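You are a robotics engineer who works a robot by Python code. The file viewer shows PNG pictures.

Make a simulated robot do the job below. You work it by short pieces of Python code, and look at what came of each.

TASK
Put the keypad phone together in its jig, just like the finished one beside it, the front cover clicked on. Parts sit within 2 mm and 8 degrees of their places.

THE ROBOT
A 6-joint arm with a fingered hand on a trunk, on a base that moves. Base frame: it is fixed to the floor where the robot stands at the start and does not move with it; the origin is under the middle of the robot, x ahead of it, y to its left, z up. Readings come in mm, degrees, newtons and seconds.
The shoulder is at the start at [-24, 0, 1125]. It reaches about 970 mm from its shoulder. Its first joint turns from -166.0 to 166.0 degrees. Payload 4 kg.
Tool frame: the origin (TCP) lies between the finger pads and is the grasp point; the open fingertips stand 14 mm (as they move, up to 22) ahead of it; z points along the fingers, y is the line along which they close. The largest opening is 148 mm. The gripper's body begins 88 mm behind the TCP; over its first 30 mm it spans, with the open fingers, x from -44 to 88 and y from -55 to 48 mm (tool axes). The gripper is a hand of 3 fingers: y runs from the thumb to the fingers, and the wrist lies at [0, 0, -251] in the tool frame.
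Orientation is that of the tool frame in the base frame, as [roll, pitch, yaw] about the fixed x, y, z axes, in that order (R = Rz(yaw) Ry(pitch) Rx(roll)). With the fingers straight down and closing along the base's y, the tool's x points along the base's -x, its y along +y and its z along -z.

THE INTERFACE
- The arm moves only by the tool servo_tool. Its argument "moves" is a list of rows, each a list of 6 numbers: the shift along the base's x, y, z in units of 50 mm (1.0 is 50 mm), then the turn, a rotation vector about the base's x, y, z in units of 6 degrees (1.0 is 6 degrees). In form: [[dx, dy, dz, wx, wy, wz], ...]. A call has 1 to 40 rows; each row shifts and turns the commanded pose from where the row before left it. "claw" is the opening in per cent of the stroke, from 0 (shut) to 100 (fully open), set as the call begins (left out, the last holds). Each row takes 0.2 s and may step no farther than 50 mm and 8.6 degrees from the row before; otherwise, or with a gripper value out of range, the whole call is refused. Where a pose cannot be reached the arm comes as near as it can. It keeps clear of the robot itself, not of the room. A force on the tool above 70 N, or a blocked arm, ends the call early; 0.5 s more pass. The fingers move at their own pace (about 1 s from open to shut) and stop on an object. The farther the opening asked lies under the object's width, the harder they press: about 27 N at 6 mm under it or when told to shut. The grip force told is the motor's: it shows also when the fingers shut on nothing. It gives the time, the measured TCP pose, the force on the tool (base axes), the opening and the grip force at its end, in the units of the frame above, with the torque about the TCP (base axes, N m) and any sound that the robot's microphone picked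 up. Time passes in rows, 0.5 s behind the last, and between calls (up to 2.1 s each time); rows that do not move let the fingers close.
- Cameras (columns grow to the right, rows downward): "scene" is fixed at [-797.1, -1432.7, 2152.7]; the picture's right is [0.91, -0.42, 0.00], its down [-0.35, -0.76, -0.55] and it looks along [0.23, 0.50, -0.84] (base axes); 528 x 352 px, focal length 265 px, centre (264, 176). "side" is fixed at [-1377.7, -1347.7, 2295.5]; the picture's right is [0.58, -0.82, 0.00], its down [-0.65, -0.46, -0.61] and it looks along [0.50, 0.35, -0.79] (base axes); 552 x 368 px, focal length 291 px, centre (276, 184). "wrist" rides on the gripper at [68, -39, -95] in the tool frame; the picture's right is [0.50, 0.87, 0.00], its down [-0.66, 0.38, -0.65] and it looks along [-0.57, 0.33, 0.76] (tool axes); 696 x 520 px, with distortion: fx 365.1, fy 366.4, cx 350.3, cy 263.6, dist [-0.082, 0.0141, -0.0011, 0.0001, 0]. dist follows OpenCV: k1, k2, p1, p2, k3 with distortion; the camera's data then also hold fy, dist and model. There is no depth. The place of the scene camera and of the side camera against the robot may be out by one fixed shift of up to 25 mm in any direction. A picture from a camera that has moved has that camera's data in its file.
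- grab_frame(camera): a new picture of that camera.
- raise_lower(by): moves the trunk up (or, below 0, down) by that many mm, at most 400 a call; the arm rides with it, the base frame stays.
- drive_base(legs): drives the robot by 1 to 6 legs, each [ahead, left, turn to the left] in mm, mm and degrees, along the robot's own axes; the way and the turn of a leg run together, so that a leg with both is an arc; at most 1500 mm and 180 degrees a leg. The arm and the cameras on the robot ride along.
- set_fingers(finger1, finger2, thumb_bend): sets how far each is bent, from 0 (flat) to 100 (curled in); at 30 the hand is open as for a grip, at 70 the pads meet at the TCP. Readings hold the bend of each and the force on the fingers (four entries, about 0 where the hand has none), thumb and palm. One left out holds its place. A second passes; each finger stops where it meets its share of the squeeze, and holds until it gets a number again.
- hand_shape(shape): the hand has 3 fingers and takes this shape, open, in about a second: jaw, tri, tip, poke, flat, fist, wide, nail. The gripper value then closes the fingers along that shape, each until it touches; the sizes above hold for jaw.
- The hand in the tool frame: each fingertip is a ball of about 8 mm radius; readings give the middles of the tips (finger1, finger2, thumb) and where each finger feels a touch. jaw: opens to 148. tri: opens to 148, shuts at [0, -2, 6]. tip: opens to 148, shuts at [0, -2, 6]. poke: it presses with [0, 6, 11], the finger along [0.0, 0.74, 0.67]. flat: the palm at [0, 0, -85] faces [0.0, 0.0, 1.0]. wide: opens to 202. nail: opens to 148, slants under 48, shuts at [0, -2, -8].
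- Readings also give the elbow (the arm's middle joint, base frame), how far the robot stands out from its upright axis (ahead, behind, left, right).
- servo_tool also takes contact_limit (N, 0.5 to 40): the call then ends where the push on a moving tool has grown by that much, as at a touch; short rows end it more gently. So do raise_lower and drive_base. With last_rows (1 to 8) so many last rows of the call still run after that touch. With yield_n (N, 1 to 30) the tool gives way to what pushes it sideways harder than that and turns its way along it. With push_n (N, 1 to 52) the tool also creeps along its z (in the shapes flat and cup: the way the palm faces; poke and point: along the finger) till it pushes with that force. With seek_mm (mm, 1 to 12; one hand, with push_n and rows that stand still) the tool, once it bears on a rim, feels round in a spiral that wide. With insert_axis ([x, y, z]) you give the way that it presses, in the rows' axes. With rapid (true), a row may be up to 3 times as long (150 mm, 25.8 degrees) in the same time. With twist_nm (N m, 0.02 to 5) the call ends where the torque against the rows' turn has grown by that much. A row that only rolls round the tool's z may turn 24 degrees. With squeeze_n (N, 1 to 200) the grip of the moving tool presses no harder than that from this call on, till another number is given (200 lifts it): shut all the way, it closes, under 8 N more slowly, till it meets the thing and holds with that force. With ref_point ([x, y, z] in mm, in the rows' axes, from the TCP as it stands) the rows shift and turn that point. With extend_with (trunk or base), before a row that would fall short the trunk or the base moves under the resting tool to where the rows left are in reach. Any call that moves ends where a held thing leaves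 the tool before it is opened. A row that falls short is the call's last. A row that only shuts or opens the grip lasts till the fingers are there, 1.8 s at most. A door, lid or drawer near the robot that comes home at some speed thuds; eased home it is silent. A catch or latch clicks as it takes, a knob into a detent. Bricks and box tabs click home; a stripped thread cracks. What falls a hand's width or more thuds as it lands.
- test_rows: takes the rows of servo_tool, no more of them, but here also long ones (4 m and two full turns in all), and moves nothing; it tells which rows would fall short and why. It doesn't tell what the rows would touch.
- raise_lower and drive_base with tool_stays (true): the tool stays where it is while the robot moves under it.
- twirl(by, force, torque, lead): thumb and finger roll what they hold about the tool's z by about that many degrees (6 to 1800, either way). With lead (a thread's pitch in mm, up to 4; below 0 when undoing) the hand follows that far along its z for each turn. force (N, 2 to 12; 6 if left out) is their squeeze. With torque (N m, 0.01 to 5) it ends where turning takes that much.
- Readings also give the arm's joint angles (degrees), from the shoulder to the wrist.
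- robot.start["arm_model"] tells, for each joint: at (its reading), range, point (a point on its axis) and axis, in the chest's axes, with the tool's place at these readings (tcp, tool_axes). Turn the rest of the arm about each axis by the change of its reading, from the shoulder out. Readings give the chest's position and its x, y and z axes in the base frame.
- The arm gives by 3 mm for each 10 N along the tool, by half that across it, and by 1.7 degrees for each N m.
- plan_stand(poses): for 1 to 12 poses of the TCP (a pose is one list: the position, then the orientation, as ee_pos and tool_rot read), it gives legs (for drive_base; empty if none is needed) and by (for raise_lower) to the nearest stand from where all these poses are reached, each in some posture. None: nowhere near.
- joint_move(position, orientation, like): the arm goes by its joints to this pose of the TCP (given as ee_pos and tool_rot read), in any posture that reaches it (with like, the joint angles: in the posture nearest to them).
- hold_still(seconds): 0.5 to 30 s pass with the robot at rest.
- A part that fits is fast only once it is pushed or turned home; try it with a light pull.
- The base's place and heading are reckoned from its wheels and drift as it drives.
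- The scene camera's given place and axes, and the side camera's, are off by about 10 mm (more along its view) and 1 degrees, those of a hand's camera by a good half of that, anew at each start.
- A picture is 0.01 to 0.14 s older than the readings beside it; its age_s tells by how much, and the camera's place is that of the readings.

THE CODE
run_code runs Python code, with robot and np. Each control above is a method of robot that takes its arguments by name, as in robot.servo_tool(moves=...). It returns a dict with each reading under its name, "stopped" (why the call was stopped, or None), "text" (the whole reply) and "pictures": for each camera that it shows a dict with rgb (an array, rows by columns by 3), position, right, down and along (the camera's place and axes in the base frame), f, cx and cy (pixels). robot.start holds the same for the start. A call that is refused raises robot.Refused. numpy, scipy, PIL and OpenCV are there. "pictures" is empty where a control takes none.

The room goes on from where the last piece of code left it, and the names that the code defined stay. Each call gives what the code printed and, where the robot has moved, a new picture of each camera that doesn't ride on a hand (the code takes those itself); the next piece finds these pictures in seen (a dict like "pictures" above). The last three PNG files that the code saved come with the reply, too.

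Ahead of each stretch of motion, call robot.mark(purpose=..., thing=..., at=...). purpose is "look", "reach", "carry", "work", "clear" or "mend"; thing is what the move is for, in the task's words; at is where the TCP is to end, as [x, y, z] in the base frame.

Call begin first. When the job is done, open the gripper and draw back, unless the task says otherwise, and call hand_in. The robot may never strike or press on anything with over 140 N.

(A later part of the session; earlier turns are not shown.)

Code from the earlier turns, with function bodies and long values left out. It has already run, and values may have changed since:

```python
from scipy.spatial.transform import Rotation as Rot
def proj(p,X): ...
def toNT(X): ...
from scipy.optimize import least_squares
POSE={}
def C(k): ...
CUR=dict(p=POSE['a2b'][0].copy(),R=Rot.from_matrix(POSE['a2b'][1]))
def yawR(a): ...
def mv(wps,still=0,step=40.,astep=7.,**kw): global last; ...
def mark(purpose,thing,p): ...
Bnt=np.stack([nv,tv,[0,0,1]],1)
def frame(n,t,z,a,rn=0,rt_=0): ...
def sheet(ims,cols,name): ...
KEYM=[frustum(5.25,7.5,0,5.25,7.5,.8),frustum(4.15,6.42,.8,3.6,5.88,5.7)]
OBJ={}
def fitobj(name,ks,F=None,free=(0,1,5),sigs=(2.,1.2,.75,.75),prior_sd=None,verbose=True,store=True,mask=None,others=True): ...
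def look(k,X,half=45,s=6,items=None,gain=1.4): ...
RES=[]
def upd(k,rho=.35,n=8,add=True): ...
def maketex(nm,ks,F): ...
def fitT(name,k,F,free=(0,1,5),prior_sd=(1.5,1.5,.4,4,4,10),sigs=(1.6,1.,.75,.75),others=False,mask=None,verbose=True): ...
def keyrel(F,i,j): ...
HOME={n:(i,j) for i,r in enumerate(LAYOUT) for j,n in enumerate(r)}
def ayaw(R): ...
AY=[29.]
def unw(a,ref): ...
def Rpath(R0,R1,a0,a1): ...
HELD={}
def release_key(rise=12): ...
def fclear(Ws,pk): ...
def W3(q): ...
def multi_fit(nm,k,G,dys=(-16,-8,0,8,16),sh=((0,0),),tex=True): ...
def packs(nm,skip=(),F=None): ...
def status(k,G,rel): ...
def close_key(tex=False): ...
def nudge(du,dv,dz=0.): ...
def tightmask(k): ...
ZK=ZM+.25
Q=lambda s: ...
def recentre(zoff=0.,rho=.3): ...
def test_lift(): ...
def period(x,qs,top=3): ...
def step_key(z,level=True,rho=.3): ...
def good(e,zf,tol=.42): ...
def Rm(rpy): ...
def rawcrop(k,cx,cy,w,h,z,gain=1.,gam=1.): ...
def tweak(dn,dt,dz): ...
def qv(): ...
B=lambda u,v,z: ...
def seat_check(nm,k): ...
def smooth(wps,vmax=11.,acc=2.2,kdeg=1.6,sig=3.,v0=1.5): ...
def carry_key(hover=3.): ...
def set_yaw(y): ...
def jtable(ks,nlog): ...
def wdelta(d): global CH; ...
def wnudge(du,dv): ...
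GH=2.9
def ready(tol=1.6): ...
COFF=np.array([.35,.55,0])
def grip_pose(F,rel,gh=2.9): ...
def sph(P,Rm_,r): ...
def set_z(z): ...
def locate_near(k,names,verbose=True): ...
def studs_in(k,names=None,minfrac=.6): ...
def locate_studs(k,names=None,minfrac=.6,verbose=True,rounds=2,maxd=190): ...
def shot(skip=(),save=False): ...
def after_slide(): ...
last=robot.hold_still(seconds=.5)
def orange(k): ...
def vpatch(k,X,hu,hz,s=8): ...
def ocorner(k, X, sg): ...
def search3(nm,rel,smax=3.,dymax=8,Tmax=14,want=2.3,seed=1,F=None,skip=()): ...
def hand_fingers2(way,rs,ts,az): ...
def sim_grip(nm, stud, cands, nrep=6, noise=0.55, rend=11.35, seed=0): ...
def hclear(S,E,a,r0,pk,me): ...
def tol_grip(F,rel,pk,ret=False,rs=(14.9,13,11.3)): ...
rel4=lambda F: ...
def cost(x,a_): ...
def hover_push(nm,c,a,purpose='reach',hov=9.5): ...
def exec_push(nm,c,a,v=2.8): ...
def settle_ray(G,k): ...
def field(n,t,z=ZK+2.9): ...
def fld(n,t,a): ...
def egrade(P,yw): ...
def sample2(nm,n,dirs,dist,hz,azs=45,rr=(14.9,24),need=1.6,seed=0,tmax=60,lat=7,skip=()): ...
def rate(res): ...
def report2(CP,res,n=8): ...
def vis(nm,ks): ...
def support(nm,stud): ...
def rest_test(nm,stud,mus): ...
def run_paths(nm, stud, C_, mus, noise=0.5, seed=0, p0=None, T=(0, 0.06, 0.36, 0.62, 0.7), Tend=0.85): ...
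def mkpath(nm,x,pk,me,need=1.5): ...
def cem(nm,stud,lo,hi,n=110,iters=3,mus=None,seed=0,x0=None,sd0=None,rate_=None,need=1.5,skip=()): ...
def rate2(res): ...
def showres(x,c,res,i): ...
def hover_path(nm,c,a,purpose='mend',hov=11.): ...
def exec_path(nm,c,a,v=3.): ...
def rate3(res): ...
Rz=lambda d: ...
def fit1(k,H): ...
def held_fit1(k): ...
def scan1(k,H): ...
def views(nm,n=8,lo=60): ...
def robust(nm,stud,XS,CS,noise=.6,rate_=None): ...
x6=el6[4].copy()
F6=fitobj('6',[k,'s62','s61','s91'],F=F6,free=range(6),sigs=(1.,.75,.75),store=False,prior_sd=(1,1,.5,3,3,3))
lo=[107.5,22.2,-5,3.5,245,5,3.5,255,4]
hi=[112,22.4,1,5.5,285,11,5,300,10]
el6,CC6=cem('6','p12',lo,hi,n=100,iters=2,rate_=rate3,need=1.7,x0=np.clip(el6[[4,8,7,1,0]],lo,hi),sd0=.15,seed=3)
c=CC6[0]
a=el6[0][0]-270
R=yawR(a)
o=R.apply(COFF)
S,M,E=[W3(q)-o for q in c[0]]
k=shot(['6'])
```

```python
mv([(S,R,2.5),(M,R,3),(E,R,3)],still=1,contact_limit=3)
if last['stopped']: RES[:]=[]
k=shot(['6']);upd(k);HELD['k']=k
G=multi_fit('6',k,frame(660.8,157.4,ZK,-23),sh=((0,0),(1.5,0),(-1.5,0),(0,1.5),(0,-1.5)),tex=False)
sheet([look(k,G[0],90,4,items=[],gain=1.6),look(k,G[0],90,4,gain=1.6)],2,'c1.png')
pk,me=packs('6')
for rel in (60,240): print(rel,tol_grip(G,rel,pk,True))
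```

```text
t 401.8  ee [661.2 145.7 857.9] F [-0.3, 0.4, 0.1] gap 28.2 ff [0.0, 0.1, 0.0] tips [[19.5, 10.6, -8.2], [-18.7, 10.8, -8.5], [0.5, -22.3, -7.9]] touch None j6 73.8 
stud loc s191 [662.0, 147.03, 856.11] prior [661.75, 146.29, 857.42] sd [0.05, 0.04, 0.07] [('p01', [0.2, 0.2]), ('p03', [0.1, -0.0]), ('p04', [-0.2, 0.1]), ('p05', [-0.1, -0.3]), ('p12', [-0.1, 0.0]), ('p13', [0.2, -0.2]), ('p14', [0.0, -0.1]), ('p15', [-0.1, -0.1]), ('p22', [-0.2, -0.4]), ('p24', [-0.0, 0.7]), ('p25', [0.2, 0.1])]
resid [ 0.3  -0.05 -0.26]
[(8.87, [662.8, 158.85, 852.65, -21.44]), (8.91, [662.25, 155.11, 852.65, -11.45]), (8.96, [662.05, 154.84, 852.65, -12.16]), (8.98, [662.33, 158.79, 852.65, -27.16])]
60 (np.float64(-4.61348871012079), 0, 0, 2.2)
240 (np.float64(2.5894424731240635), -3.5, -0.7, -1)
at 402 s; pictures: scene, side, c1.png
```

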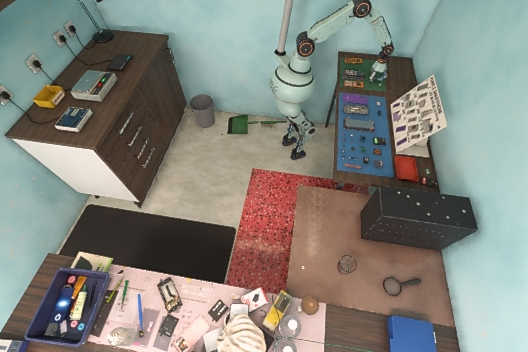

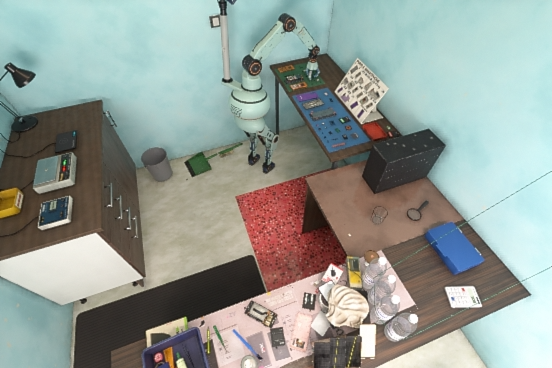

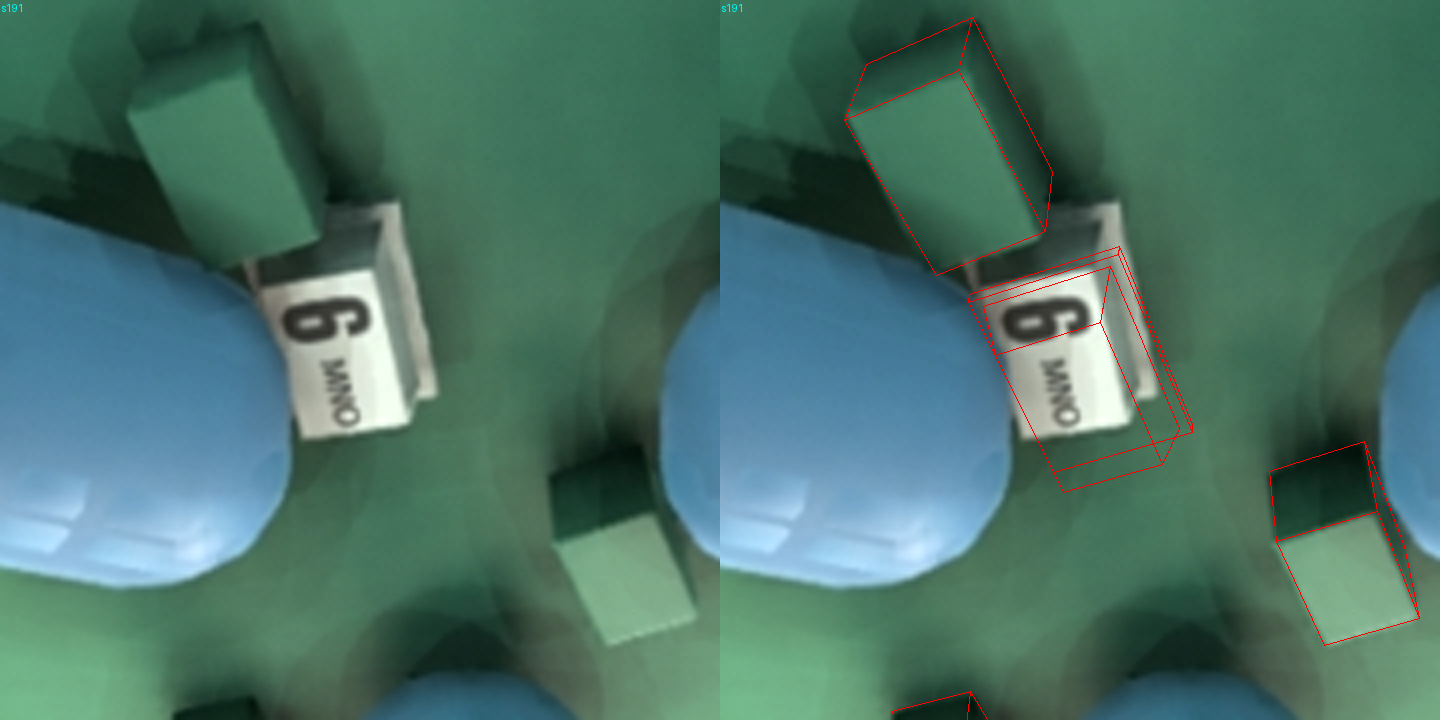

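```python
def cfit(k,X,half,s,pts,cs,x0):
    u,v=proj(C(k),X)[0];u0=int(np.clip(u-half,0,696-2*half));v0=int(np.clip(v-half,0,520-2*half));px=np.array(pts)/s-.5+[u0,v0];cs=np.array(cs,float)
    r=least_squares(lambda x:(proj(C(k),frame(x[0],x[1],ZK,x[2])[0]+cs@frame(x[0],x[1],ZK,x[2])[1].T)-px).ravel(),x0);print(r.x.round(2),r.fun.round(1));return frame(r.x[0],r.x[1],ZK,r.x[2])
G1=cfit(k,G[0],90,4,[(260,288),(372,268),(408,423),(303,439)],[[-3.6,5.9,5.7],[3.6,5.9,5.7],[3.6,-5.9,5.7],[-3.6,-5.9,5.7]],[665,162,-35])
G=multi_fit('6',k,G1,dys=(0,),tex=False)
sheet([look(k,G[0],60,5,items=[],gain=1.6),look(k,G[0],60,5,gain=1.6)],2,'c1.png')
pk,me=packs('6')
for rel in (60,240): print(rel,tol_grip(G,rel,pk,True))
n_,t_,_=toNT(G[0]);print([ (a,round(float(fld([n_],[t_],[a])[0]),1)) for a in range(0,120,10)])
```

```text
[664.4 163.  -30.7] [-0.4 -0.3  0.2  0.1  0.3  0.2 -0.   0.1]
[(6.65, [664.44, 162.9, 852.65, -29.76])]
60 (np.float64(-4.750000000000178), 0, 0, -1)
240 (np.float64(-0.45191189053823455), 3.5, -0.7, -1)
[(0, -3.0), (10, -4.0), (20, -4.7), (30, -4.8), (40, -4.8), (50, -4.8), (60, -4.7), (70, -4.3), (80, -3.2), (90, -1.9), (100, -0.5), (110, -1.5)]
at 402 s; pictures: c1.png
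```

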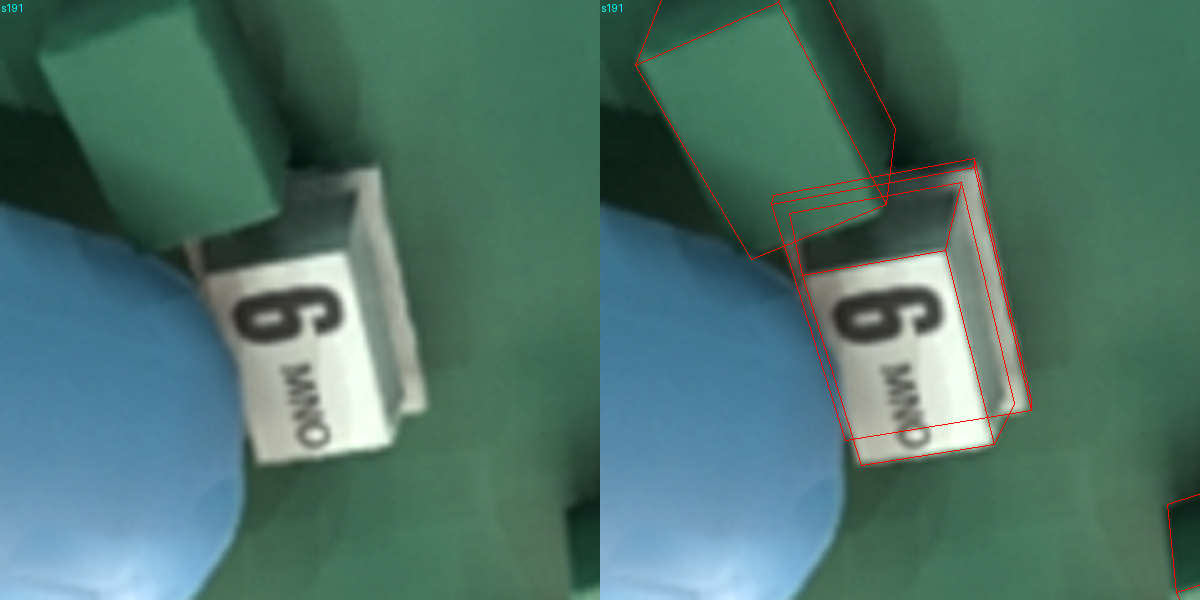

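```python
G=frame(664.42,162.95,ZK,-30.3);OBJ['6']=(KEYM,G);maketex('6',[k],G);pk,me=packs('6')
for dy in (0,4,8,12):
    for ac in (-1,0,1):
        P,R=grip_pose(G,240,GH);R=Rz(dy)*R
        print(dy,ac,[(round(float(fclear([sph(P+G[1]@[ac,-al,0],R.as_matrix(),r) for r in (14.9,13,11.3)],pk)[0]),1),round(float(fclear([sph(P+G[1]@[ac,-al,0],R.as_matrix(),14.9)],me)[0]),1)) for al in (0,1,2,3,4,5)])
for yaw in (-36,-30,-24):
  print('yaw',yaw)
  for t_ in (161,159,157,155,153):
    print(t_,[round(float(fld([n_],[t_],[yaw])[0]),1) for n_ in range(655,665)])
```

```text
0 -1 [(-1.1, 1.6), (-0.7, 1.5), (-0.2, 1.5), (0.5, 1.3), (1.2, 1.3), (1.9, 1.3)]
0 0 [(-1.9, 2.1), (-1.4, 2.4), (-0.8, 2.4), (-0.1, 2.3), (0.6, 2.3), (1.4, 2.3)]
0 1 [(-2.6, 1.6), (-2.0, 1.5), (-1.4, 1.5), (-0.7, 1.3), (0.1, 1.3), (1.0, 1.3)]
4 -1 [(-0.6, 1.3), (-0.1, 1.2), (0.5, 1.1), (1.1, 0.8), (1.9, 0.7), (2.6, 0.7)]
4 0 [(-1.3, 2.1), (-0.8, 2.0), (-0.2, 1.9), (0.5, 1.7), (1.3, 1.7), (2.1, 1.7)]
4 1 [(-2.0, 2.0), (-1.4, 2.0), (-0.7, 2.0), (0.0, 2.0), (0.8, 2.0), (1.7, 2.0)]
8 -1 [(-0.5, 1.1), (-0.0, 0.8), (0.5, 0.7), (1.1, 0.5), (1.8, -0.0), (2.5, -0.0)]
8 0 [(-0.7, 1.9), (-0.2, 1.6), (0.5, 1.5), (1.2, 1.2), (2.0, 1.0), (2.8, 1.0)]
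8 1 [(-1.4, 1.9), (-0.8, 2.3), (-0.1, 2.3), (0.7, 2.1), (1.5, 2.0), (1.8, 2.0)]
12 -1 [(-1.1, 1.0), (-0.7, 0.6), (-0.2, 0.3), (0.3, 0.1), (1.0, -0.3), (1.7, -0.8)]
12 0 [(-0.3, 1.7), (0.1, 1.3), (0.5, 1.0), (1.0, 0.9), (1.6, 0.3), (1.9, 0.2)]
12 1 [(-0.8, 1.7), (-0.1, 2.1), (0.5, 1.9), (0.6, 1.7), (0.8, 1.3), (1.0, 1.2)]
yaw -36
161 [1.4, 2.1, 2.7, 3.0, 2.2, 1.3, 0.4, -0.5, -1.4, -2.2]
159 [1.6, 2.3, 3.1, 3.5, 2.7, 1.8, 0.9, 0.1, -0.7, -1.4]
157 [2.2, 2.9, 3.6, 4.2, 3.5, 2.6, 1.8, 0.9, 0.0, -0.8]
155 [2.7, 3.2, 3.4, 3.6, 3.9, 3.3, 2.5, 1.6, 0.8, 0.0]
153 [1.4, 1.4, 1.5, 1.8, 2.1, 2.4, 2.7, 2.6, 1.9, 1.2]
yaw -30
161 [2.2, 2.1, 2.2, 2.3, 2.1, 2.1, 1.4, 0.5, -0.4, -1.2]
159 [3.5, 4.0, 4.1, 4.1, 3.8, 2.9, 2.0, 1.2, 0.4, -0.4]
157 [3.3, 4.0, 4.7, 5.4, 4.6, 3.8, 3.0, 2.2, 1.5, 0.6]
155 [3.1, 3.7, 4.4, 4.7, 5.0, 4.7, 3.8, 2.9, 2.0, 1.1]
153 [2.5, 2.5, 2.6, 2.8, 3.1, 3.4, 3.2, 2.3, 1.4, 0.5]
yaw -24
161 [0.7, 0.7, 0.7, 0.9, 1.0, 1.0, 1.1, 1.2, 0.6, -0.2]
159 [1.9, 2.4, 2.6, 2.7, 2.9, 2.9, 2.8, 2.2, 1.3, 0.5]
157 [1.7, 2.2, 2.8, 3.4, 4.0, 4.2, 3.3, 2.4, 1.5, 0.7]
155 [1.5, 2.0, 2.6, 3.1, 3.8, 3.6, 2.7, 1.8, 0.9, 0.0]
153 [1.4, 1.9, 2.4, 2.9, 3.5, 3.0, 2.1, 1.2, 0.3, -0.6]
at 402 s; pictures: none, as the robot has not moved
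```

```python
P1,R1=grip_pose(G,240,GH);R1=Rz(3)*R1;P1=P1+G[1]@[-.2,-4.8,0]
P0,R0=POSE[k][0],Rot.from_matrix(POSE[k][1]);a0=unw(ayaw(R0),AY[0]);a1=unw(ayaw(R1),a0);print(a0,a1,toNT(P1))
Rs=Rpath(R0,R1,a0,a1)
for s in np.linspace(0,1,6):
    P=P0+(P1-P0)*s;Rm_=Rs(s).as_matrix()
    print(round(s,1),[(r,round(float(fclear([sph(P,Rm_,r)],pk)[0]),1),round(float(fclear([sph(P,Rm_,r)],me)[0]),1)) for r in (22.3,20,17.5,14.9)])
```

```text
-160.8146394724743 -147.3 [661.2 159.2 855.5]
0.0 [(22.3, 2.0, -0.4), (20, 1.8, -2.2), (17.5, -0.2, -2.3), (14.9, -1.8, -2.2)]
0.2 [(22.3, 2.2, 1.6), (20, 3.0, -0.2), (17.5, 1.4, -2.2), (14.9, 0.2, -2.4)]
0.4 [(22.3, 3.6, 3.6), (20, 3.1, 1.8), (17.5, 3.1, -0.3), (14.9, 2.8, -2.4)]
0.6 [(22.3, 3.5, 3.5), (20, 3.5, 3.5), (17.5, 3.0, 1.6), (14.9, 2.9, -0.6)]
0.8 [(22.3, 3.4, 3.4), (20, 3.4, 3.4), (17.5, 3.3, 3.3), (14.9, 2.6, 1.2)]
1.0 [(22.3, 3.3, 3.3), (20, 3.3, 3.3), (17.5, 3.3, 3.3), (14.9, 2.8, 1.6)]
at 402 s; pictures: none, as the robot has not moved
```

```python
mark('reach','6 key',P1)
mv([(P0+(P1-P0)*.35,Rs(.35),5),(P0+(P1-P0)*.7,Rs(.7),5)],still=0,contact_limit=2.5)
if not last['stopped']:
    mv([(P1,R1,4)],still=3,claw=9.5,squeeze_n=2)
AY[0]=a1
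HELD.update(nm='6',rel=240,tex=True)
k=shot(['6']);upd(k);HELD['k']=k;G=multi_fit('6',k,G,dys=(0,));status(k,G,240)
```

```text
t 402.7  ee [661.  153.1 855.3] F [0.9, 0.6, -0.4] gap 28.2 ff [0.0, 0.0, 0.0] tips [[19.5, 10.6, -8.2], [-18.7, 10.8, -8.5], [0.5, -22.3, -7.9]] touch None j6 65.8 
t 404.0  ee [661.2 156.8 855.4] F [0.02, 0.08, -0.16] gap 13.4 ff [0.0, 0.1, 0.1] tips [[12.8, 6.8, -8.3], [-11.9, 7.0, -8.5], [0.3, -14.5, -8.3]] touch None j6 62.4 
stud loc s192 [661.76, 158.93, 855.46] prior [661.61, 157.6, 855.43] sd [0.06, 0.06, 0.08] [('p01', [-0.1, 0.1]), ('p03', [0.1, 0.0]), ('p12', [0.3, 0.3]), ('p13', [-0.3, -0.1]), ('p14', [0.3, -0.2]), ('p15', [-0.2, -0.1]), ('p22', [-0.1, -1.0]), ('p24', [-0.0, 0.5]), ('p25', [-0.1, 0.1])]
resid [ 0.47 -0.22 -0.14]
[(5.24, [664.58, 162.87, 852.65, -30.6])]
tips in key frame [[11.4, 3.6, 11.1], [0.4, -18.6, 11.4], [-13.3, 2.0, 11.0]] height 2.81 rel -116.7 hand tilt [ 0.3 -0.2]
closing clearance (np.float64(1.5070668012955206), 'p12') centre off (key frame) [-0.2  4.8  0.1]
at 404 s; pictures: scene, side, c1.png
```

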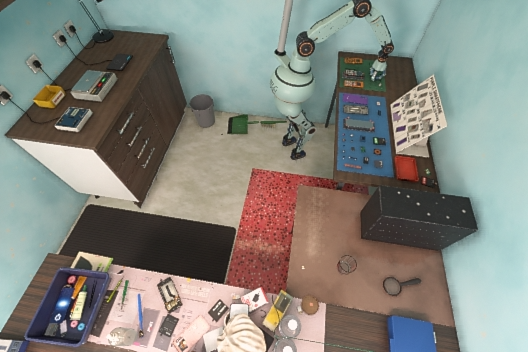

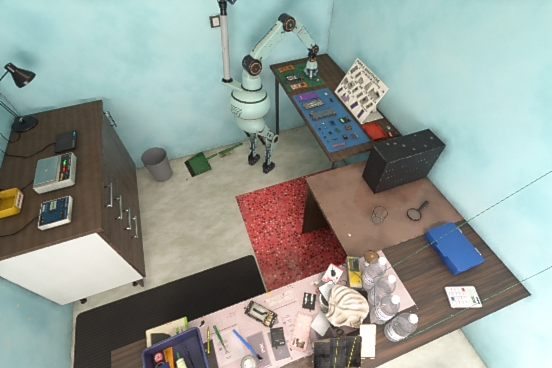

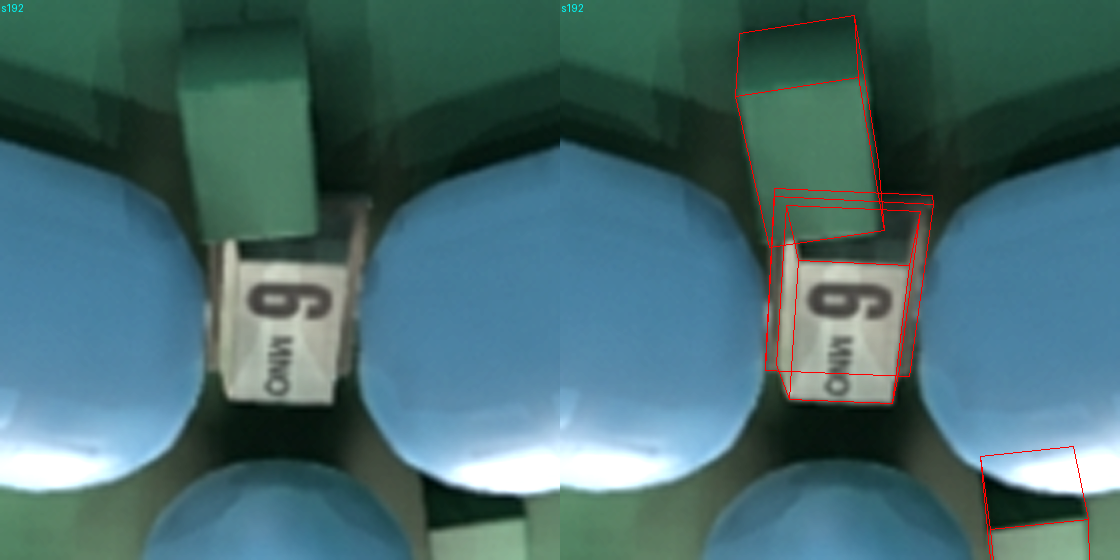

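```python
mv([],still=4,claw=2,squeeze_n=2)
P=CUR['p'].copy();D=Bnt@[-4.9,-5.8,0];mark('work','6 key',P+D)
if not last['stopped']:
    mv([(P+D,CUR['R'],2.6)],still=0,contact_limit=3)
    if last['stopped']: RES[:]=[]
    mv([],still=2,claw=9.5)
k=shot(['6']);upd(k);HELD['k']=k;G=multi_fit('6',k,(G[0]+D,G[1]),dys=(-6,0,6),sh=((0,0),(0,2),(0,-2)));status(k,G,240)
```

```text
t 405.2  ee [661.2 156.8 855.6] F [-0.02, 0.21, 0.15] gap 5.5 ff [2.5, 0.0, 2.7] tips [[9.9, 6.8, -7.4], [-7.1, 5.0, -9.2], [-0.3, -12.2, -8.6]] touch [[7.8, 1.1, -0.3], None, [4.9, -6.6, -1.0]] j6 62.4 
t 406.5  ee [656.  151.9 855.3] F [-0.2, -0.4, 0.3] gap 5.5 ff [2.3, 0.0, 2.6] tips [[10.1, 6.3, -7.2], [-7.1, 5.0, -9.2], [-0.3, -12.2, -8.6]] touch [[7.9, 0.4, -0.1], None, [5.0, -7.1, -0.1]] j6 61.6 
t 407.7  ee [656.  151.9 855.2] F [0.05, 0.16, 0.08] gap 13.2 ff [0.2, 0.0, 0.0] tips [[13.4, 8.6, -8.9], [-11.7, 6.9, -8.2], [-0.2, -16.1, -7.4]] touch None j6 61.6 
stud loc s193 [657.17, 152.43, 855.78] prior [656.89, 152.13, 855.6] sd [0.05, 0.05, 0.08] [('p01', [-0.2, -0.3]), ('p03', [0.3, 0.1]), ('p05', [0.2, -0.1]), ('p12', [0.2, 0.3]), ('p13', [-2.8, -0.8]), ('p14', [0.5, -0.0]), ('p15', [0.0, 0.1]), ('p22', [-0.3, 0.2]), ('p24', [0.2, 0.1]), ('p25', [0.1, 0.1])]
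resid [ 0.62 -0.74  0.15]
[(5.1, [659.06, 156.03, 852.65, -40.6]), (5.1, [659.06, 156.03, 852.65, -40.6]), (5.1, [659.06, 156.03, 852.65, -40.59]), (5.1, [659.06, 156.03, 852.65, -40.6])]
tips in key frame [[12.9, 6.4, 12.1], [4.1, -17.2, 11.4], [-14.6, 0.5, 10.4]] height 3.13 rel -106.7 hand tilt [ 0.3 -0. ]
closing clearance (np.float64(2.6113265974138162), 'p13') centre off (key frame) [-1.6  3.9 -0.2]
at 408 s; pictures: scene, side, c1.png
```

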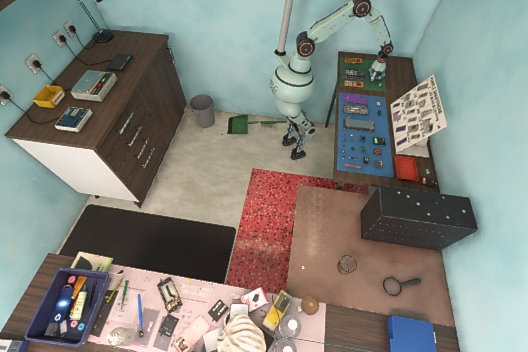

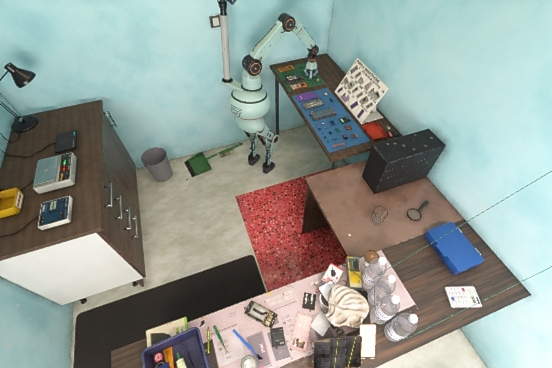

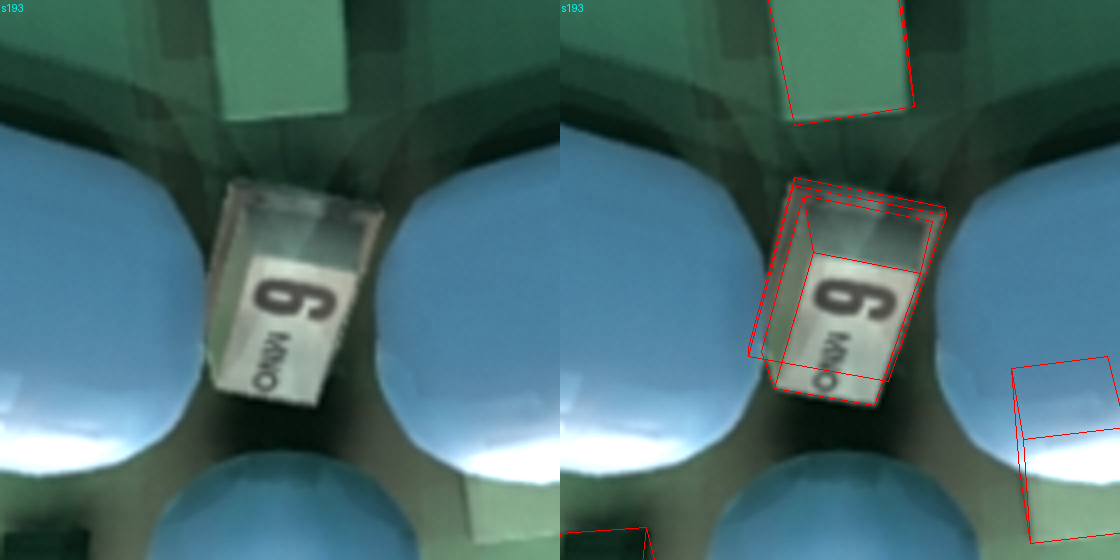

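```python
pk,me=packs('6');print(tol_grip(G,240,pk,True))
for dy in (0,1.5,3):
    P,R=grip_pose(G,240,GH);R=Rz(dy)*R
    print(dy,[[round(float(fclear([sph(P+G[1]@[ac,al,0],R.as_matrix(),r) for r in (14.5,13,11.3)],pk)[0]),1) for al in (-.6,0,.6,1.2)] for ac in (-.6,0,.6)])
```

```text
(np.float64(3.2799999999999545), 3.5, 0, -1)
0 [[3.1, 3.0, 2.5, 2.0], [3.2, 2.7, 2.2, 1.7], [2.9, 2.4, 1.9, 1.4]]
1.5 [[3.3, 3.3, 2.8, 2.3], [3.3, 3.1, 2.5, 2.0], [3.3, 2.8, 2.3, 1.8]]
3 [[3.3, 3.3, 3.1, 2.6], [3.3, 3.3, 2.9, 2.3], [3.3, 3.1, 2.6, 2.1]]
at 408 s; pictures: none, as the robot has not moved
```

```python
def ready2():
    G=OBJ[HELD['nm']][1];o=(grip_pose(G,HELD['rel'],GH)[0]-POSE[HELD['k']][0])@G[1]
    return abs(o[0])<.75 and abs(o[1])<1.2 and -.4<o[2]<.5
mark('reach','6 key',grip_pose(G,240,GH)[0])
recentre()
if ready2(): close_key(tex=True,still=5)
```

```text
delta [ 2.1  3.8 -0.1]
t 408.5  ee [657.8 154.4 856.4] F [1.0, 0.0, 0.4] gap 13.2 ff [0.0, 0.0, 0.0] tips [[12.4, 6.9, -8.8], [-11.7, 6.9, -8.2], [-0.2, -16.1, -7.4]] touch None j6 75.4 
stud loc s194 [658.24, 156.38, 855.68] prior [658.5, 155.26, 856.12] sd [0.05, 0.05, 0.08] [('p01', [-0.2, 0.3]), ('p03', [0.1, 0.1]), ('p05', [0.1, -0.2]), ('p11', [0.6, -0.2]), ('p12', [-0.1, -0.0]), ('p14', [0.2, 0.2]), ('p15', [0.2, 0.1]), ('p22', [-0.2, -0.6]), ('p23', [-1.8, 1.0]), ('p25', [0.3, -0.2])]
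resid [-0.32 -0.49  0.15]
[(5.86, [659.06, 155.94, 852.65, -39.46])]
tips in key frame [[11.4, 6.9, 11.8], [-1.1, -13.7, 11.3], [-14.8, 8.0, 10.4]] height 3.03 rel -121.1 hand tilt [ 0.2 -0.2]
closing clearance (np.float64(3.0379602838227804), 'p12') centre off (key frame) [ 0.3  0.2 -0.1]
t 409.8  ee [658.  154.3 856.5] F [0.07, 0.27, -0.02] gap 5.9 ff [2.2, 2.8, 1.8] tips [[9.3, 5.7, -8.2], [-10.7, 6.3, -8.1], [0.6, -11.4, -8.1]] touch [[7.0, 0.3, 0.2], [-5.4, 3.3, 0.1], [2.3, -6.3, -0.5]] j6 75.3 
stud loc s195 [658.48, 156.24, 855.85] prior [658.66, 155.09, 856.2] sd [0.05, 0.05, 0.09] [('p01', [-0.3, 0.1]), ('p03', [0.5, -0.1]), ('p05', [-0.1, -0.1]), ('p11', [0.6, -0.0]), ('p12', [-0.1, 0.3]), ('p14', [-0.1, 0.2]), ('p15', [-0.1, 0.2]), ('p22', [-1.2, -0.6]), ('p23', [0.3, 0.0])]
resid [-0.07 -0.54  0.27]
[(3.6, [0.18, 0.33, 3.2, 120.12]), (3.6, [0.18, 0.33, 3.2, 120.11]), (3.6, [0.18, 0.33, 3.2, 120.12])]
legend s195 [0.35, 0.41, 3.2, 124.46, -0.25, 0.02] rms 0.151 n 810 sd [0.  0.  0.8]
legend s195 [0.31, 0.29, 3.2, 120.72, -0.25, 0.02] rms 0.156 n 802 sd [0.  0.  0.8]
r [10.9 12.4 11.4]
touch z [[-0.6, -0.1], [-0.9, 0.3], [-0.6, 0.2]] mean [[7.3, 0.4, -0.4], [-4.8, 2.6, -0.3], [3.4, -5.8, -0.2]] ff [2.  2.7 1.9] gap 5.9 None
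at 411 s; pictures: scene, side, c1.png
```

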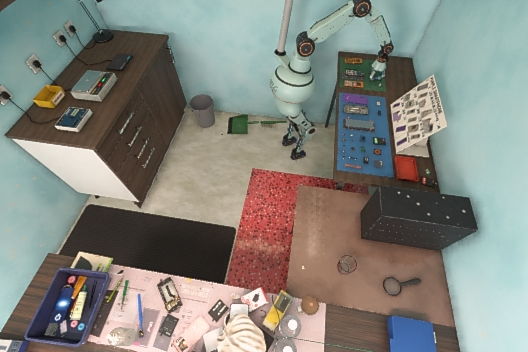

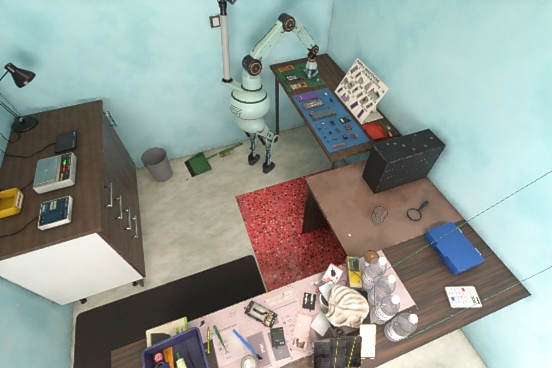

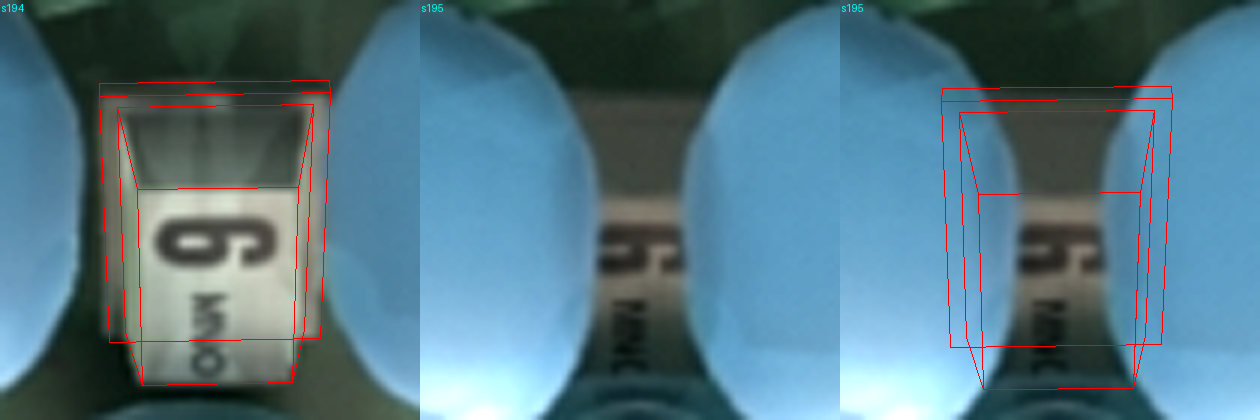

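```python
set_yaw(120.)
print(qv());test_lift();print(qv())
```

```text
legend s195 [0.34, 0.32, 3.2, 120.0, -0.25, 0.02] rms 0.156 n 790 sd [0.1 0. ]
(np.float64(0.14), np.float64(2.89))
t 411.5  ee [658.3 155.5 860.4] F [-0.9, 0.3, -0.5] gap 5.9 ff [2.2, 2.5, 1.7] tips [[9.3, 5.7, -8.2], [-10.7, 6.3, -8.1], [0.6, -11.4, -8.1]] touch [[6.9, -0.8, 0.0], [-6.4, 2.2, 0.3], [3.2, -5.9, 0.6]] j6 75.3 
stud loc s196 [658.46, 156.25, 859.01] prior [658.55, 155.35, 859.74] sd [0.05, 0.05, 0.09] [('p01', [-0.2, 0.2]), ('p03', [-0.0, 0.1]), ('p05', [-0.1, -0.3]), ('p11', [0.7, -0.2]), ('p12', [0.1, 0.5]), ('p14', [0.1, 0.1]), ('p15', [0.1, 0.1]), ('p22', [-2.0, -0.4]), ('p23', [0.2, -0.0])]
resid [-0.08 -0.46  0.38]
legend s196 [0.33, 0.33, 3.2, 120.0, -0.25, 0.02] rms 0.15 n 798 sd [0. 0.]
touch z [[0.1, 0.0], [0.3, 0.0], [-0.2, 0.3]] mean [[7.2, -0.3, 0.0], [-5.7, 1.8, 0.2], [2.6, -6.4, 0.0]] ff [2.2 2.6 1.8] gap 5.9 None
(np.float64(0.14), np.float64(2.89))
at 413 s; pictures: scene, side, c1.png
```

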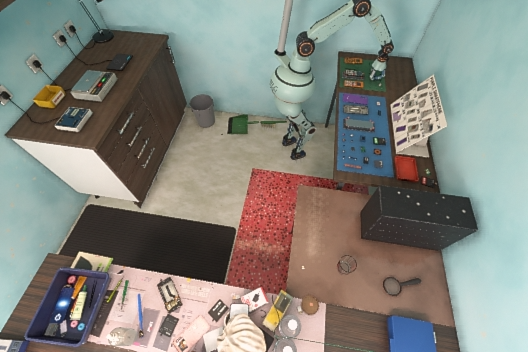

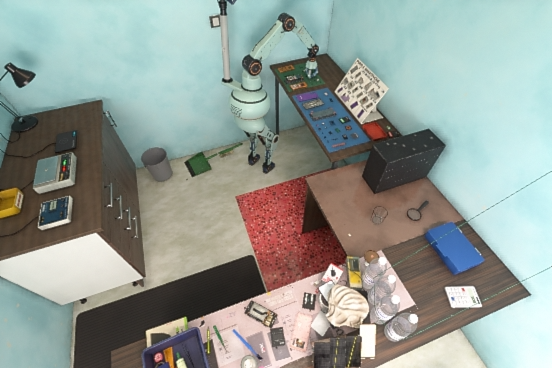

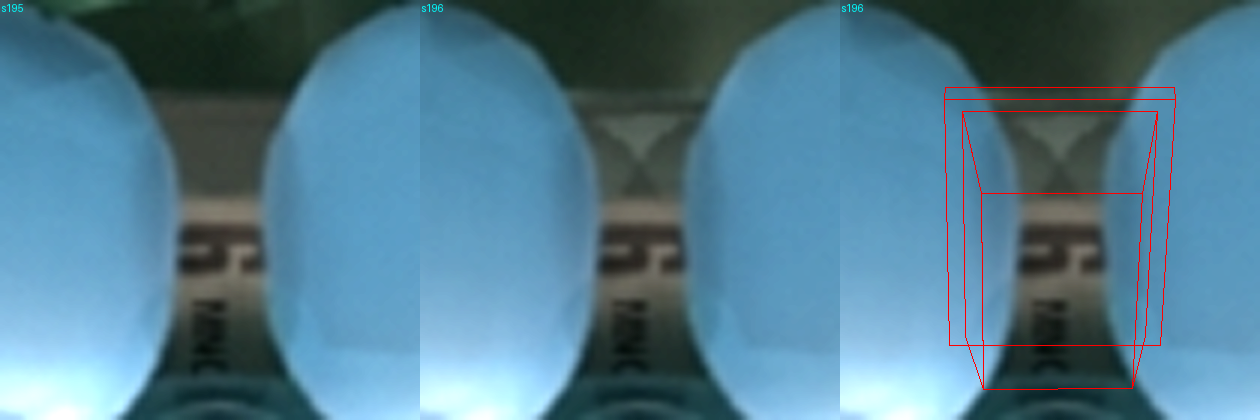

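```python
HELD['a1']=-121.;H6=HELD['H']
k=carry_key(3);print(qv())
```

```text
rows 26 vmax 10.0
t 418.1  ee [475.3 146.  888.2] F [0.6, 0.4, 0.5] gap 5.9 ff [2.1, 2.2, 1.7] tips [[9.3, 5.7, -8.2], [-10.7, 6.3, -8.1], [0.6, -11.4, -8.1]] touch [[7.5, -0.6, 0.0], [-6.5, 1.8, 1.1], [3.2, -6.4, -0.3]] j6 35.7 
body loc s197 [475.75, 144.99, 887.76] moved [-0.1, -0.47, 0.45] rot [0.01, 0.09, 0.04] sd [0.02, 0.04, 0.1] J00:0.2 7:0.1 2:2.0 TORCH:0.3 8:0.2 5:0.1 *:0.2 0:0.2 CALL:0.1 4:0.5 1:0.4
resid [-1.06 -2.46 -0.15]
key vs pocket [-1.28, -2.82, 3.88, 0.06, -0.27, 0.16] in hand [0.24, 0.25, 3.2, 120.0, -0.25, 0.02] rms 0.057 touch True
floor 2.9
(np.float64(0.08), np.float64(2.83))
at 418 s; pictures: scene, side, c1.png
```

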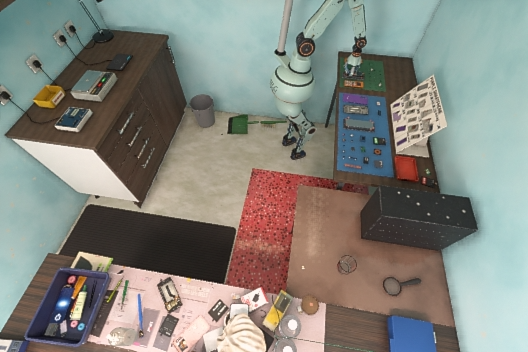

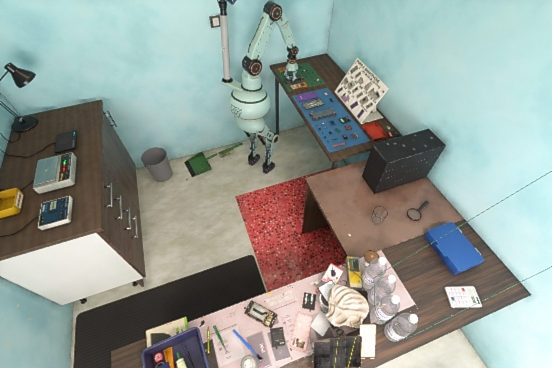

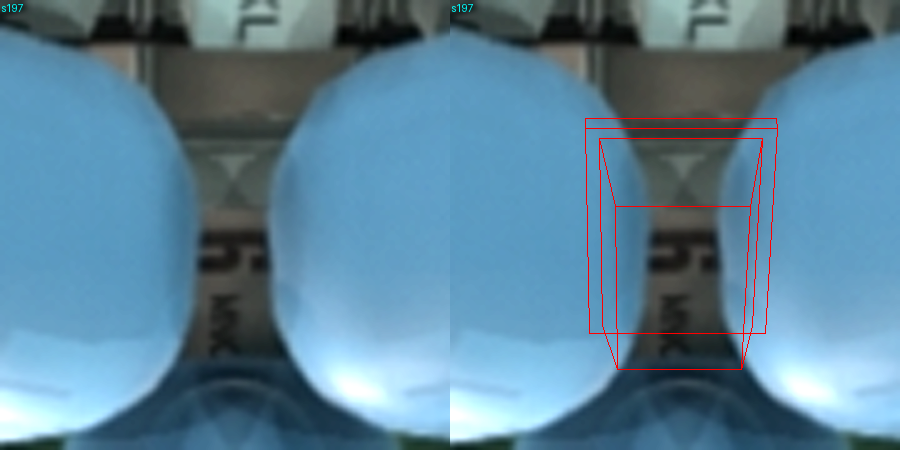

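```python
RES[:]=RES[-1:];HELD['r0']=0
F,e=step_key(3.1)
if good(e,2.0): release_key();HELD.pop('r0',None)
```

```text
delta [ 1.3  2.8 -0.8]
t 418.7  ee [477.2 149.8 887.2] F [0.9, 0.1, 0.2] gap 5.9 ff [2.2, 2.3, 1.7] tips [[9.3, 5.7, -8.2], [-10.7, 6.3, -8.1], [0.6, -11.4, -8.1]] touch [[6.3, 1.1, 0.3], [-6.3, 2.8, 0.2], [3.3, -5.0, 0.8]] j6 36.6 
body loc s198 [477.47, 149.15, 886.78] moved [-0.15, -0.17, 0.52] rot [0.02, 0.05, -0.03] sd [0.03, 0.05, 0.1] J00:0.1 7:0.2 2:1.9 8:0.1 5:0.2 *:0.2 CALL:0.1 4:0.3 1:0.5
resid [ 0.2   0.68 -0.1 ]
key vs pocket [0.39, 1.37, 2.9, -0.01, -0.23, 0.17] in hand [0.25, 0.26, 3.2, 120.0, -0.25, 0.02] rms 0.062 touch True
at 419 s; pictures: scene, side
```

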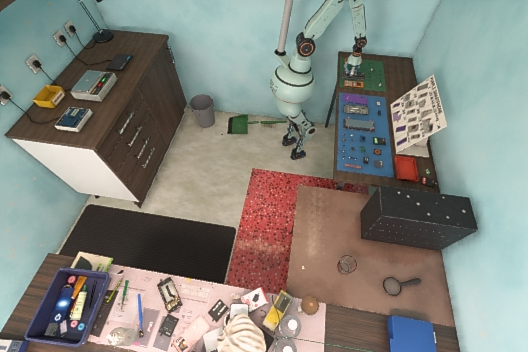

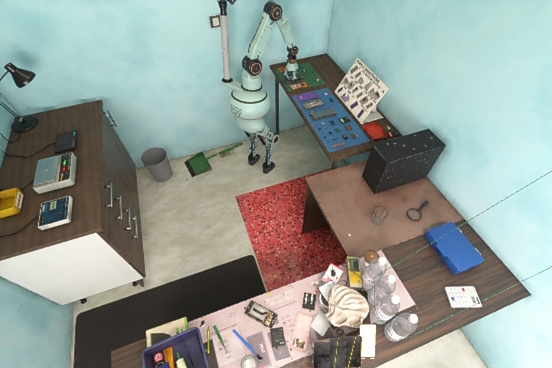

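```python
k=HELD['kl']
for nm in ('2','1','4','5'):
    F_=fitT(nm,k,OBJ[nm][1],free=range(6),prior_sd=(1,1,.5,6,6,5),others=True,verbose=False);F3=fitT(nm,k,OBJ[nm][1],free=(0,1,5),others=True,verbose=False)
    print(nm,'old',keyrel(OBJ[nm][1],*HOME[nm]).round(2)[:4],'new',keyrel(F_,*HOME[nm]).round(2),keyrel(F3,*HOME[nm]).round(2)[:4])
    if nm=='2': F2new=F3
sheet([look(k,OBJ['2'][1][0],110,3,items=[],gain=1.4),look(k,OBJ['2'][1][0],110,3,gain=1.4)],2,'c1.png')
```

```text
2 old [0.1 0.4 0.5 2.2] new [ 0.2  0.1  1.5  2.  -2.5 -1.2] [ 0.2 -0.2  0.5  1.7]
1 old [0.4 0.5 0.5 0.7] new [ 0.1  0.5  0.5 -0.5 -0.1  2. ] [ 0.3  0.5  0.5 -0.1]
4 old [-0.3  0.   0.5 -0.4] new [-0.1 -0.1  0.2 -0.5  0.1 -0.7] [-0.2 -0.1  0.5 -0.7]
5 old [ 0.3 -0.4  0.5 -0.4] new [ 0.3 -0.4  0.4 -0.1  0.1  0.5] [ 0.3 -0.3  0.5 -0. ]
at 419 s; pictures: c1.png
```

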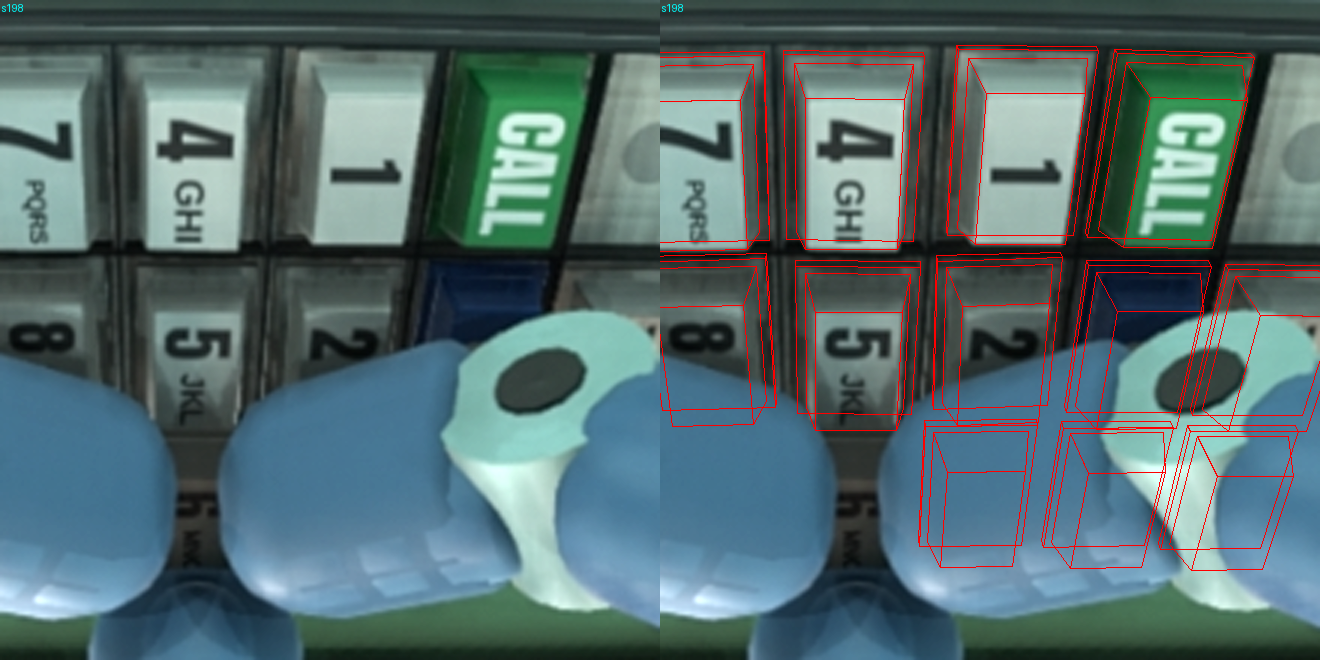

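```python
OBJ['2']=(KEYM,F2new)
F,e=step_key(2.6)
if good(e,1.8): release_key();HELD.pop('r0',None)
```

```text
delta [-0.3 -0.9 -0.4]
t 419.2  ee [477.1 149.6 887.3] F [0.2, 0.3, 0.1] gap 5.9 ff [2.2, 2.1, 1.8] tips [[9.3, 5.7, -8.2], [-10.7, 6.3, -8.1], [0.6, -11.4, -8.1]] touch [[5.9, 0.0, -0.1], [-6.6, 1.8, 0.1], [3.5, -5.2, 0.7]] j6 36.5 
body loc s199 [477.36, 148.95, 886.88] moved [-0.14, -0.33, 0.46] rot [0.01, 0.07, -0.03] sd [0.03, 0.05, 0.1] J00:0.1 7:0.2 2:0.2 8:0.1 5:0.1 *:0.1 CALL:0.1 4:0.3 1:0.5
resid [0.24 0.91 0.25]
key vs pocket [0.27, 1.15, 3.0, -0.02, -0.23, 0.17] in hand [0.22, 0.27, 3.2, 120.0, -0.25, 0.02] rms 0.065 touch True
at 419 s; pictures: scene, side
```

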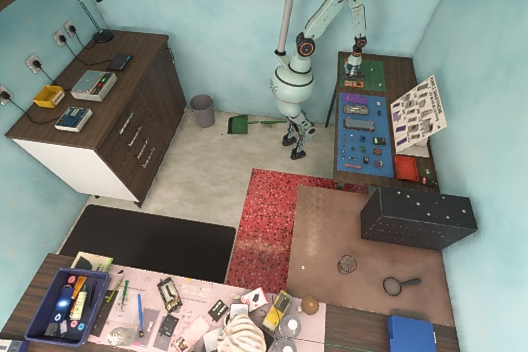

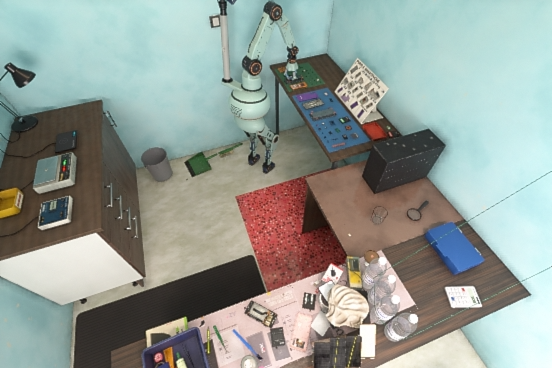

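```python
F,e=nudge(0,-.55,0)
if good(e,1.8): release_key();HELD.pop('r0',None)
```

```text
t 419.6  ee [476.3 148.7 886.6] F [-0.2, 0.0, 0.2] gap 5.9 ff [2.2, 2.2, 1.7] tips [[9.3, 5.7, -8.2], [-10.7, 6.3, -8.1], [0.6, -11.4, -8.1]] touch [[7.1, 0.0, -0.2], [-6.0, 2.1, 0.1], [2.6, -6.1, -0.3]] j6 36.2 
body loc s200 [476.45, 147.68, 886.9] moved [-0.14, -0.55, 0.4] rot [0.01, 0.08, -0.01] sd [0.03, 0.04, 0.1] J00:0.1 7:0.1 2:0.2 8:0.1 5:0.1 *:0.2 0:0.2 CALL:0.1 4:0.4 1:0.4
resid [-0.49  0.15  0.2 ]
key vs pocket [-0.61, -0.11, 3.02, -0.02, -0.23, 0.22] in hand [0.24, 0.26, 3.2, 120.0, -0.25, 0.02] rms 0.061 touch True
at 420 s; pictures: scene, side
```

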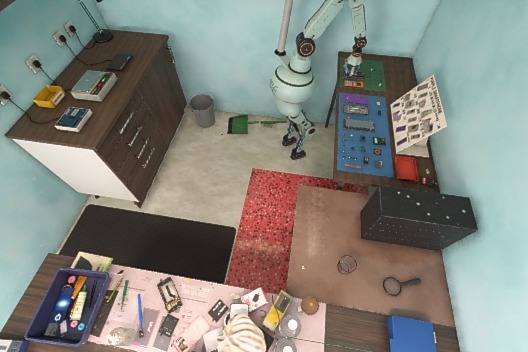

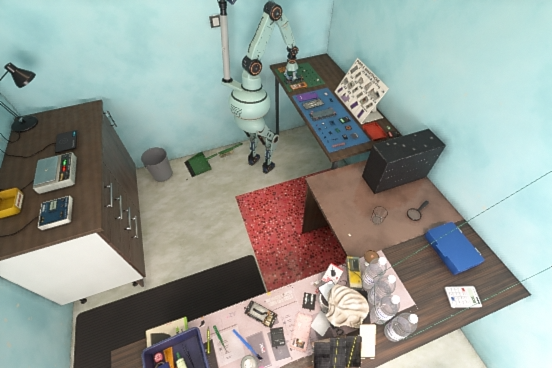

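```python
F,e=nudge(.45,0,-.9)
if good(e,1.8): release_key();HELD.pop('r0',None)
```

```text
t 420.1  ee [477.3 147.8 885.9] F [1.4, -0.2, 0.4] gap 6.0 ff [3.1, 2.1, 2.0] tips [[9.3, 5.7, -8.2], [-10.7, 6.3, -8.1], [0.6, -11.4, -8.1]] touch [[7.9, 1.0, -0.3], [-4.5, 2.9, -0.3], [3.0, -6.7, -0.7]] j6 35.9 
body loc s201 [476.68, 147.04, 886.2] moved [-0.22, -0.23, 0.53] rot [0.0, 0.1, -0.07] sd [0.03, 0.04, 0.1] J00:0.2 7:0.2 2:0.2 8:0.1 5:0.1 *:0.1 0:0.2 CALL:0.1 4:0.4 1:0.6
resid [-0.57 -0.39  0.32]
key vs pocket [-0.51, -0.7, 2.32, -0.1, -0.26, 0.19] in hand [0.22, 0.11, 3.2, 120.0, -0.25, 0.02] rms 0.054 touch True
at 420 s; pictures: scene, side
```

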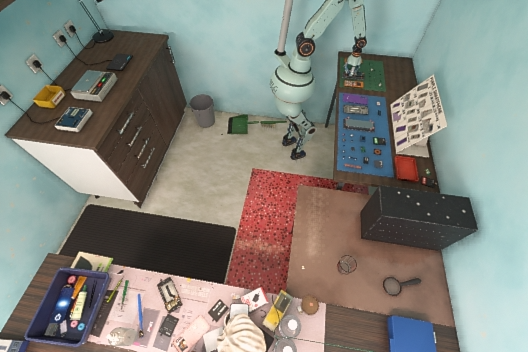

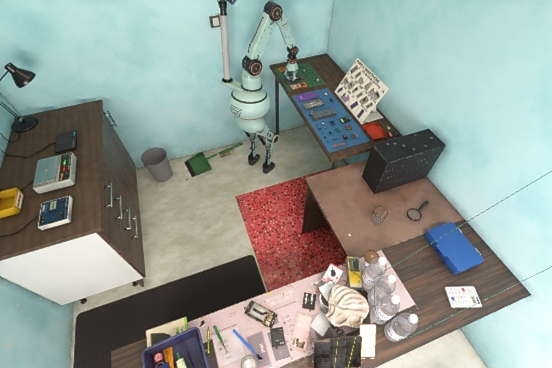

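```python
F,e=nudge(.5,.6,.5)
if good(e,1.8): release_key();HELD.pop('r0',None)
```

```text
t 420.5  ee [478.2 149.3 885.2] F [0.2, -0.1, 0.8] gap 6.0 ff [2.9, 2.4, 1.8] tips [[9.3, 5.7, -8.2], [-10.7, 6.3, -8.1], [0.6, -11.4, -8.1]] touch [[6.2, 0.9, 0.2], [-6.6, 2.8, 0.3], [3.9, -6.1, 0.4]] j6 36.2 
body loc s202 [477.45, 148.16, 886.28] moved [-0.22, -0.06, 0.4] rot [-0.02, 0.03, -0.08] sd [0.03, 0.05, 0.1] J00:0.1 7:0.1 2:0.2 8:0.1 5:0.1 *:0.1 CALL:0.1 4:0.4 1:0.5
resid [-0.26  0.12 -0.08]
key vs pocket [0.27, 0.42, 2.4, -0.17, -0.19, 0.23] in hand [0.22, 0.15, 3.2, 120.0, -0.25, 0.02] rms 0.058 touch True
t 421.3  ee [478.2 149.3 885.1] F [-0.43, -0.1, 0.1] gap 10.0 ff [0.2, 0.0, 0.1] tips [[9.6, 6.5, -8.8], [-11.3, 7.2, -7.6], [0.4, -13.8, -7.8]] touch None j6 36.2 
t 422.2  ee [477.2 147.6 899.6] F [0.2, 0.1, -0.1] gap 10.3 ff [0.1, 0.1, 0.1] tips [[12.4, 7.2, -7.9], [-11.3, 7.2, -7.6], [0.4, -13.8, -8.6]] touch None j6 36.5 
body loc s203 [477.56, 147.58, 899.39] moved [-0.19, 0.13, 0.7] rot [-0.01, 0.05, -0.02] sd [0.04, 0.04, 0.1] J00:0.1 7:0.1 2:0.2 TORCH:0.1 8:0.2 5:0.1 *:0.1 0:0.2 CALL:0.1 4:0.4 1:0.4
resid [-0.13 -0.4   0.88]
SEAT 6 [-0.2, 0.37, 0.86, -0.85, 0.58, 1.17] flat fit [-0.08, 0.01, 0.45, -0.51]
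at 422 s; pictures: scene, side, c2.png
```

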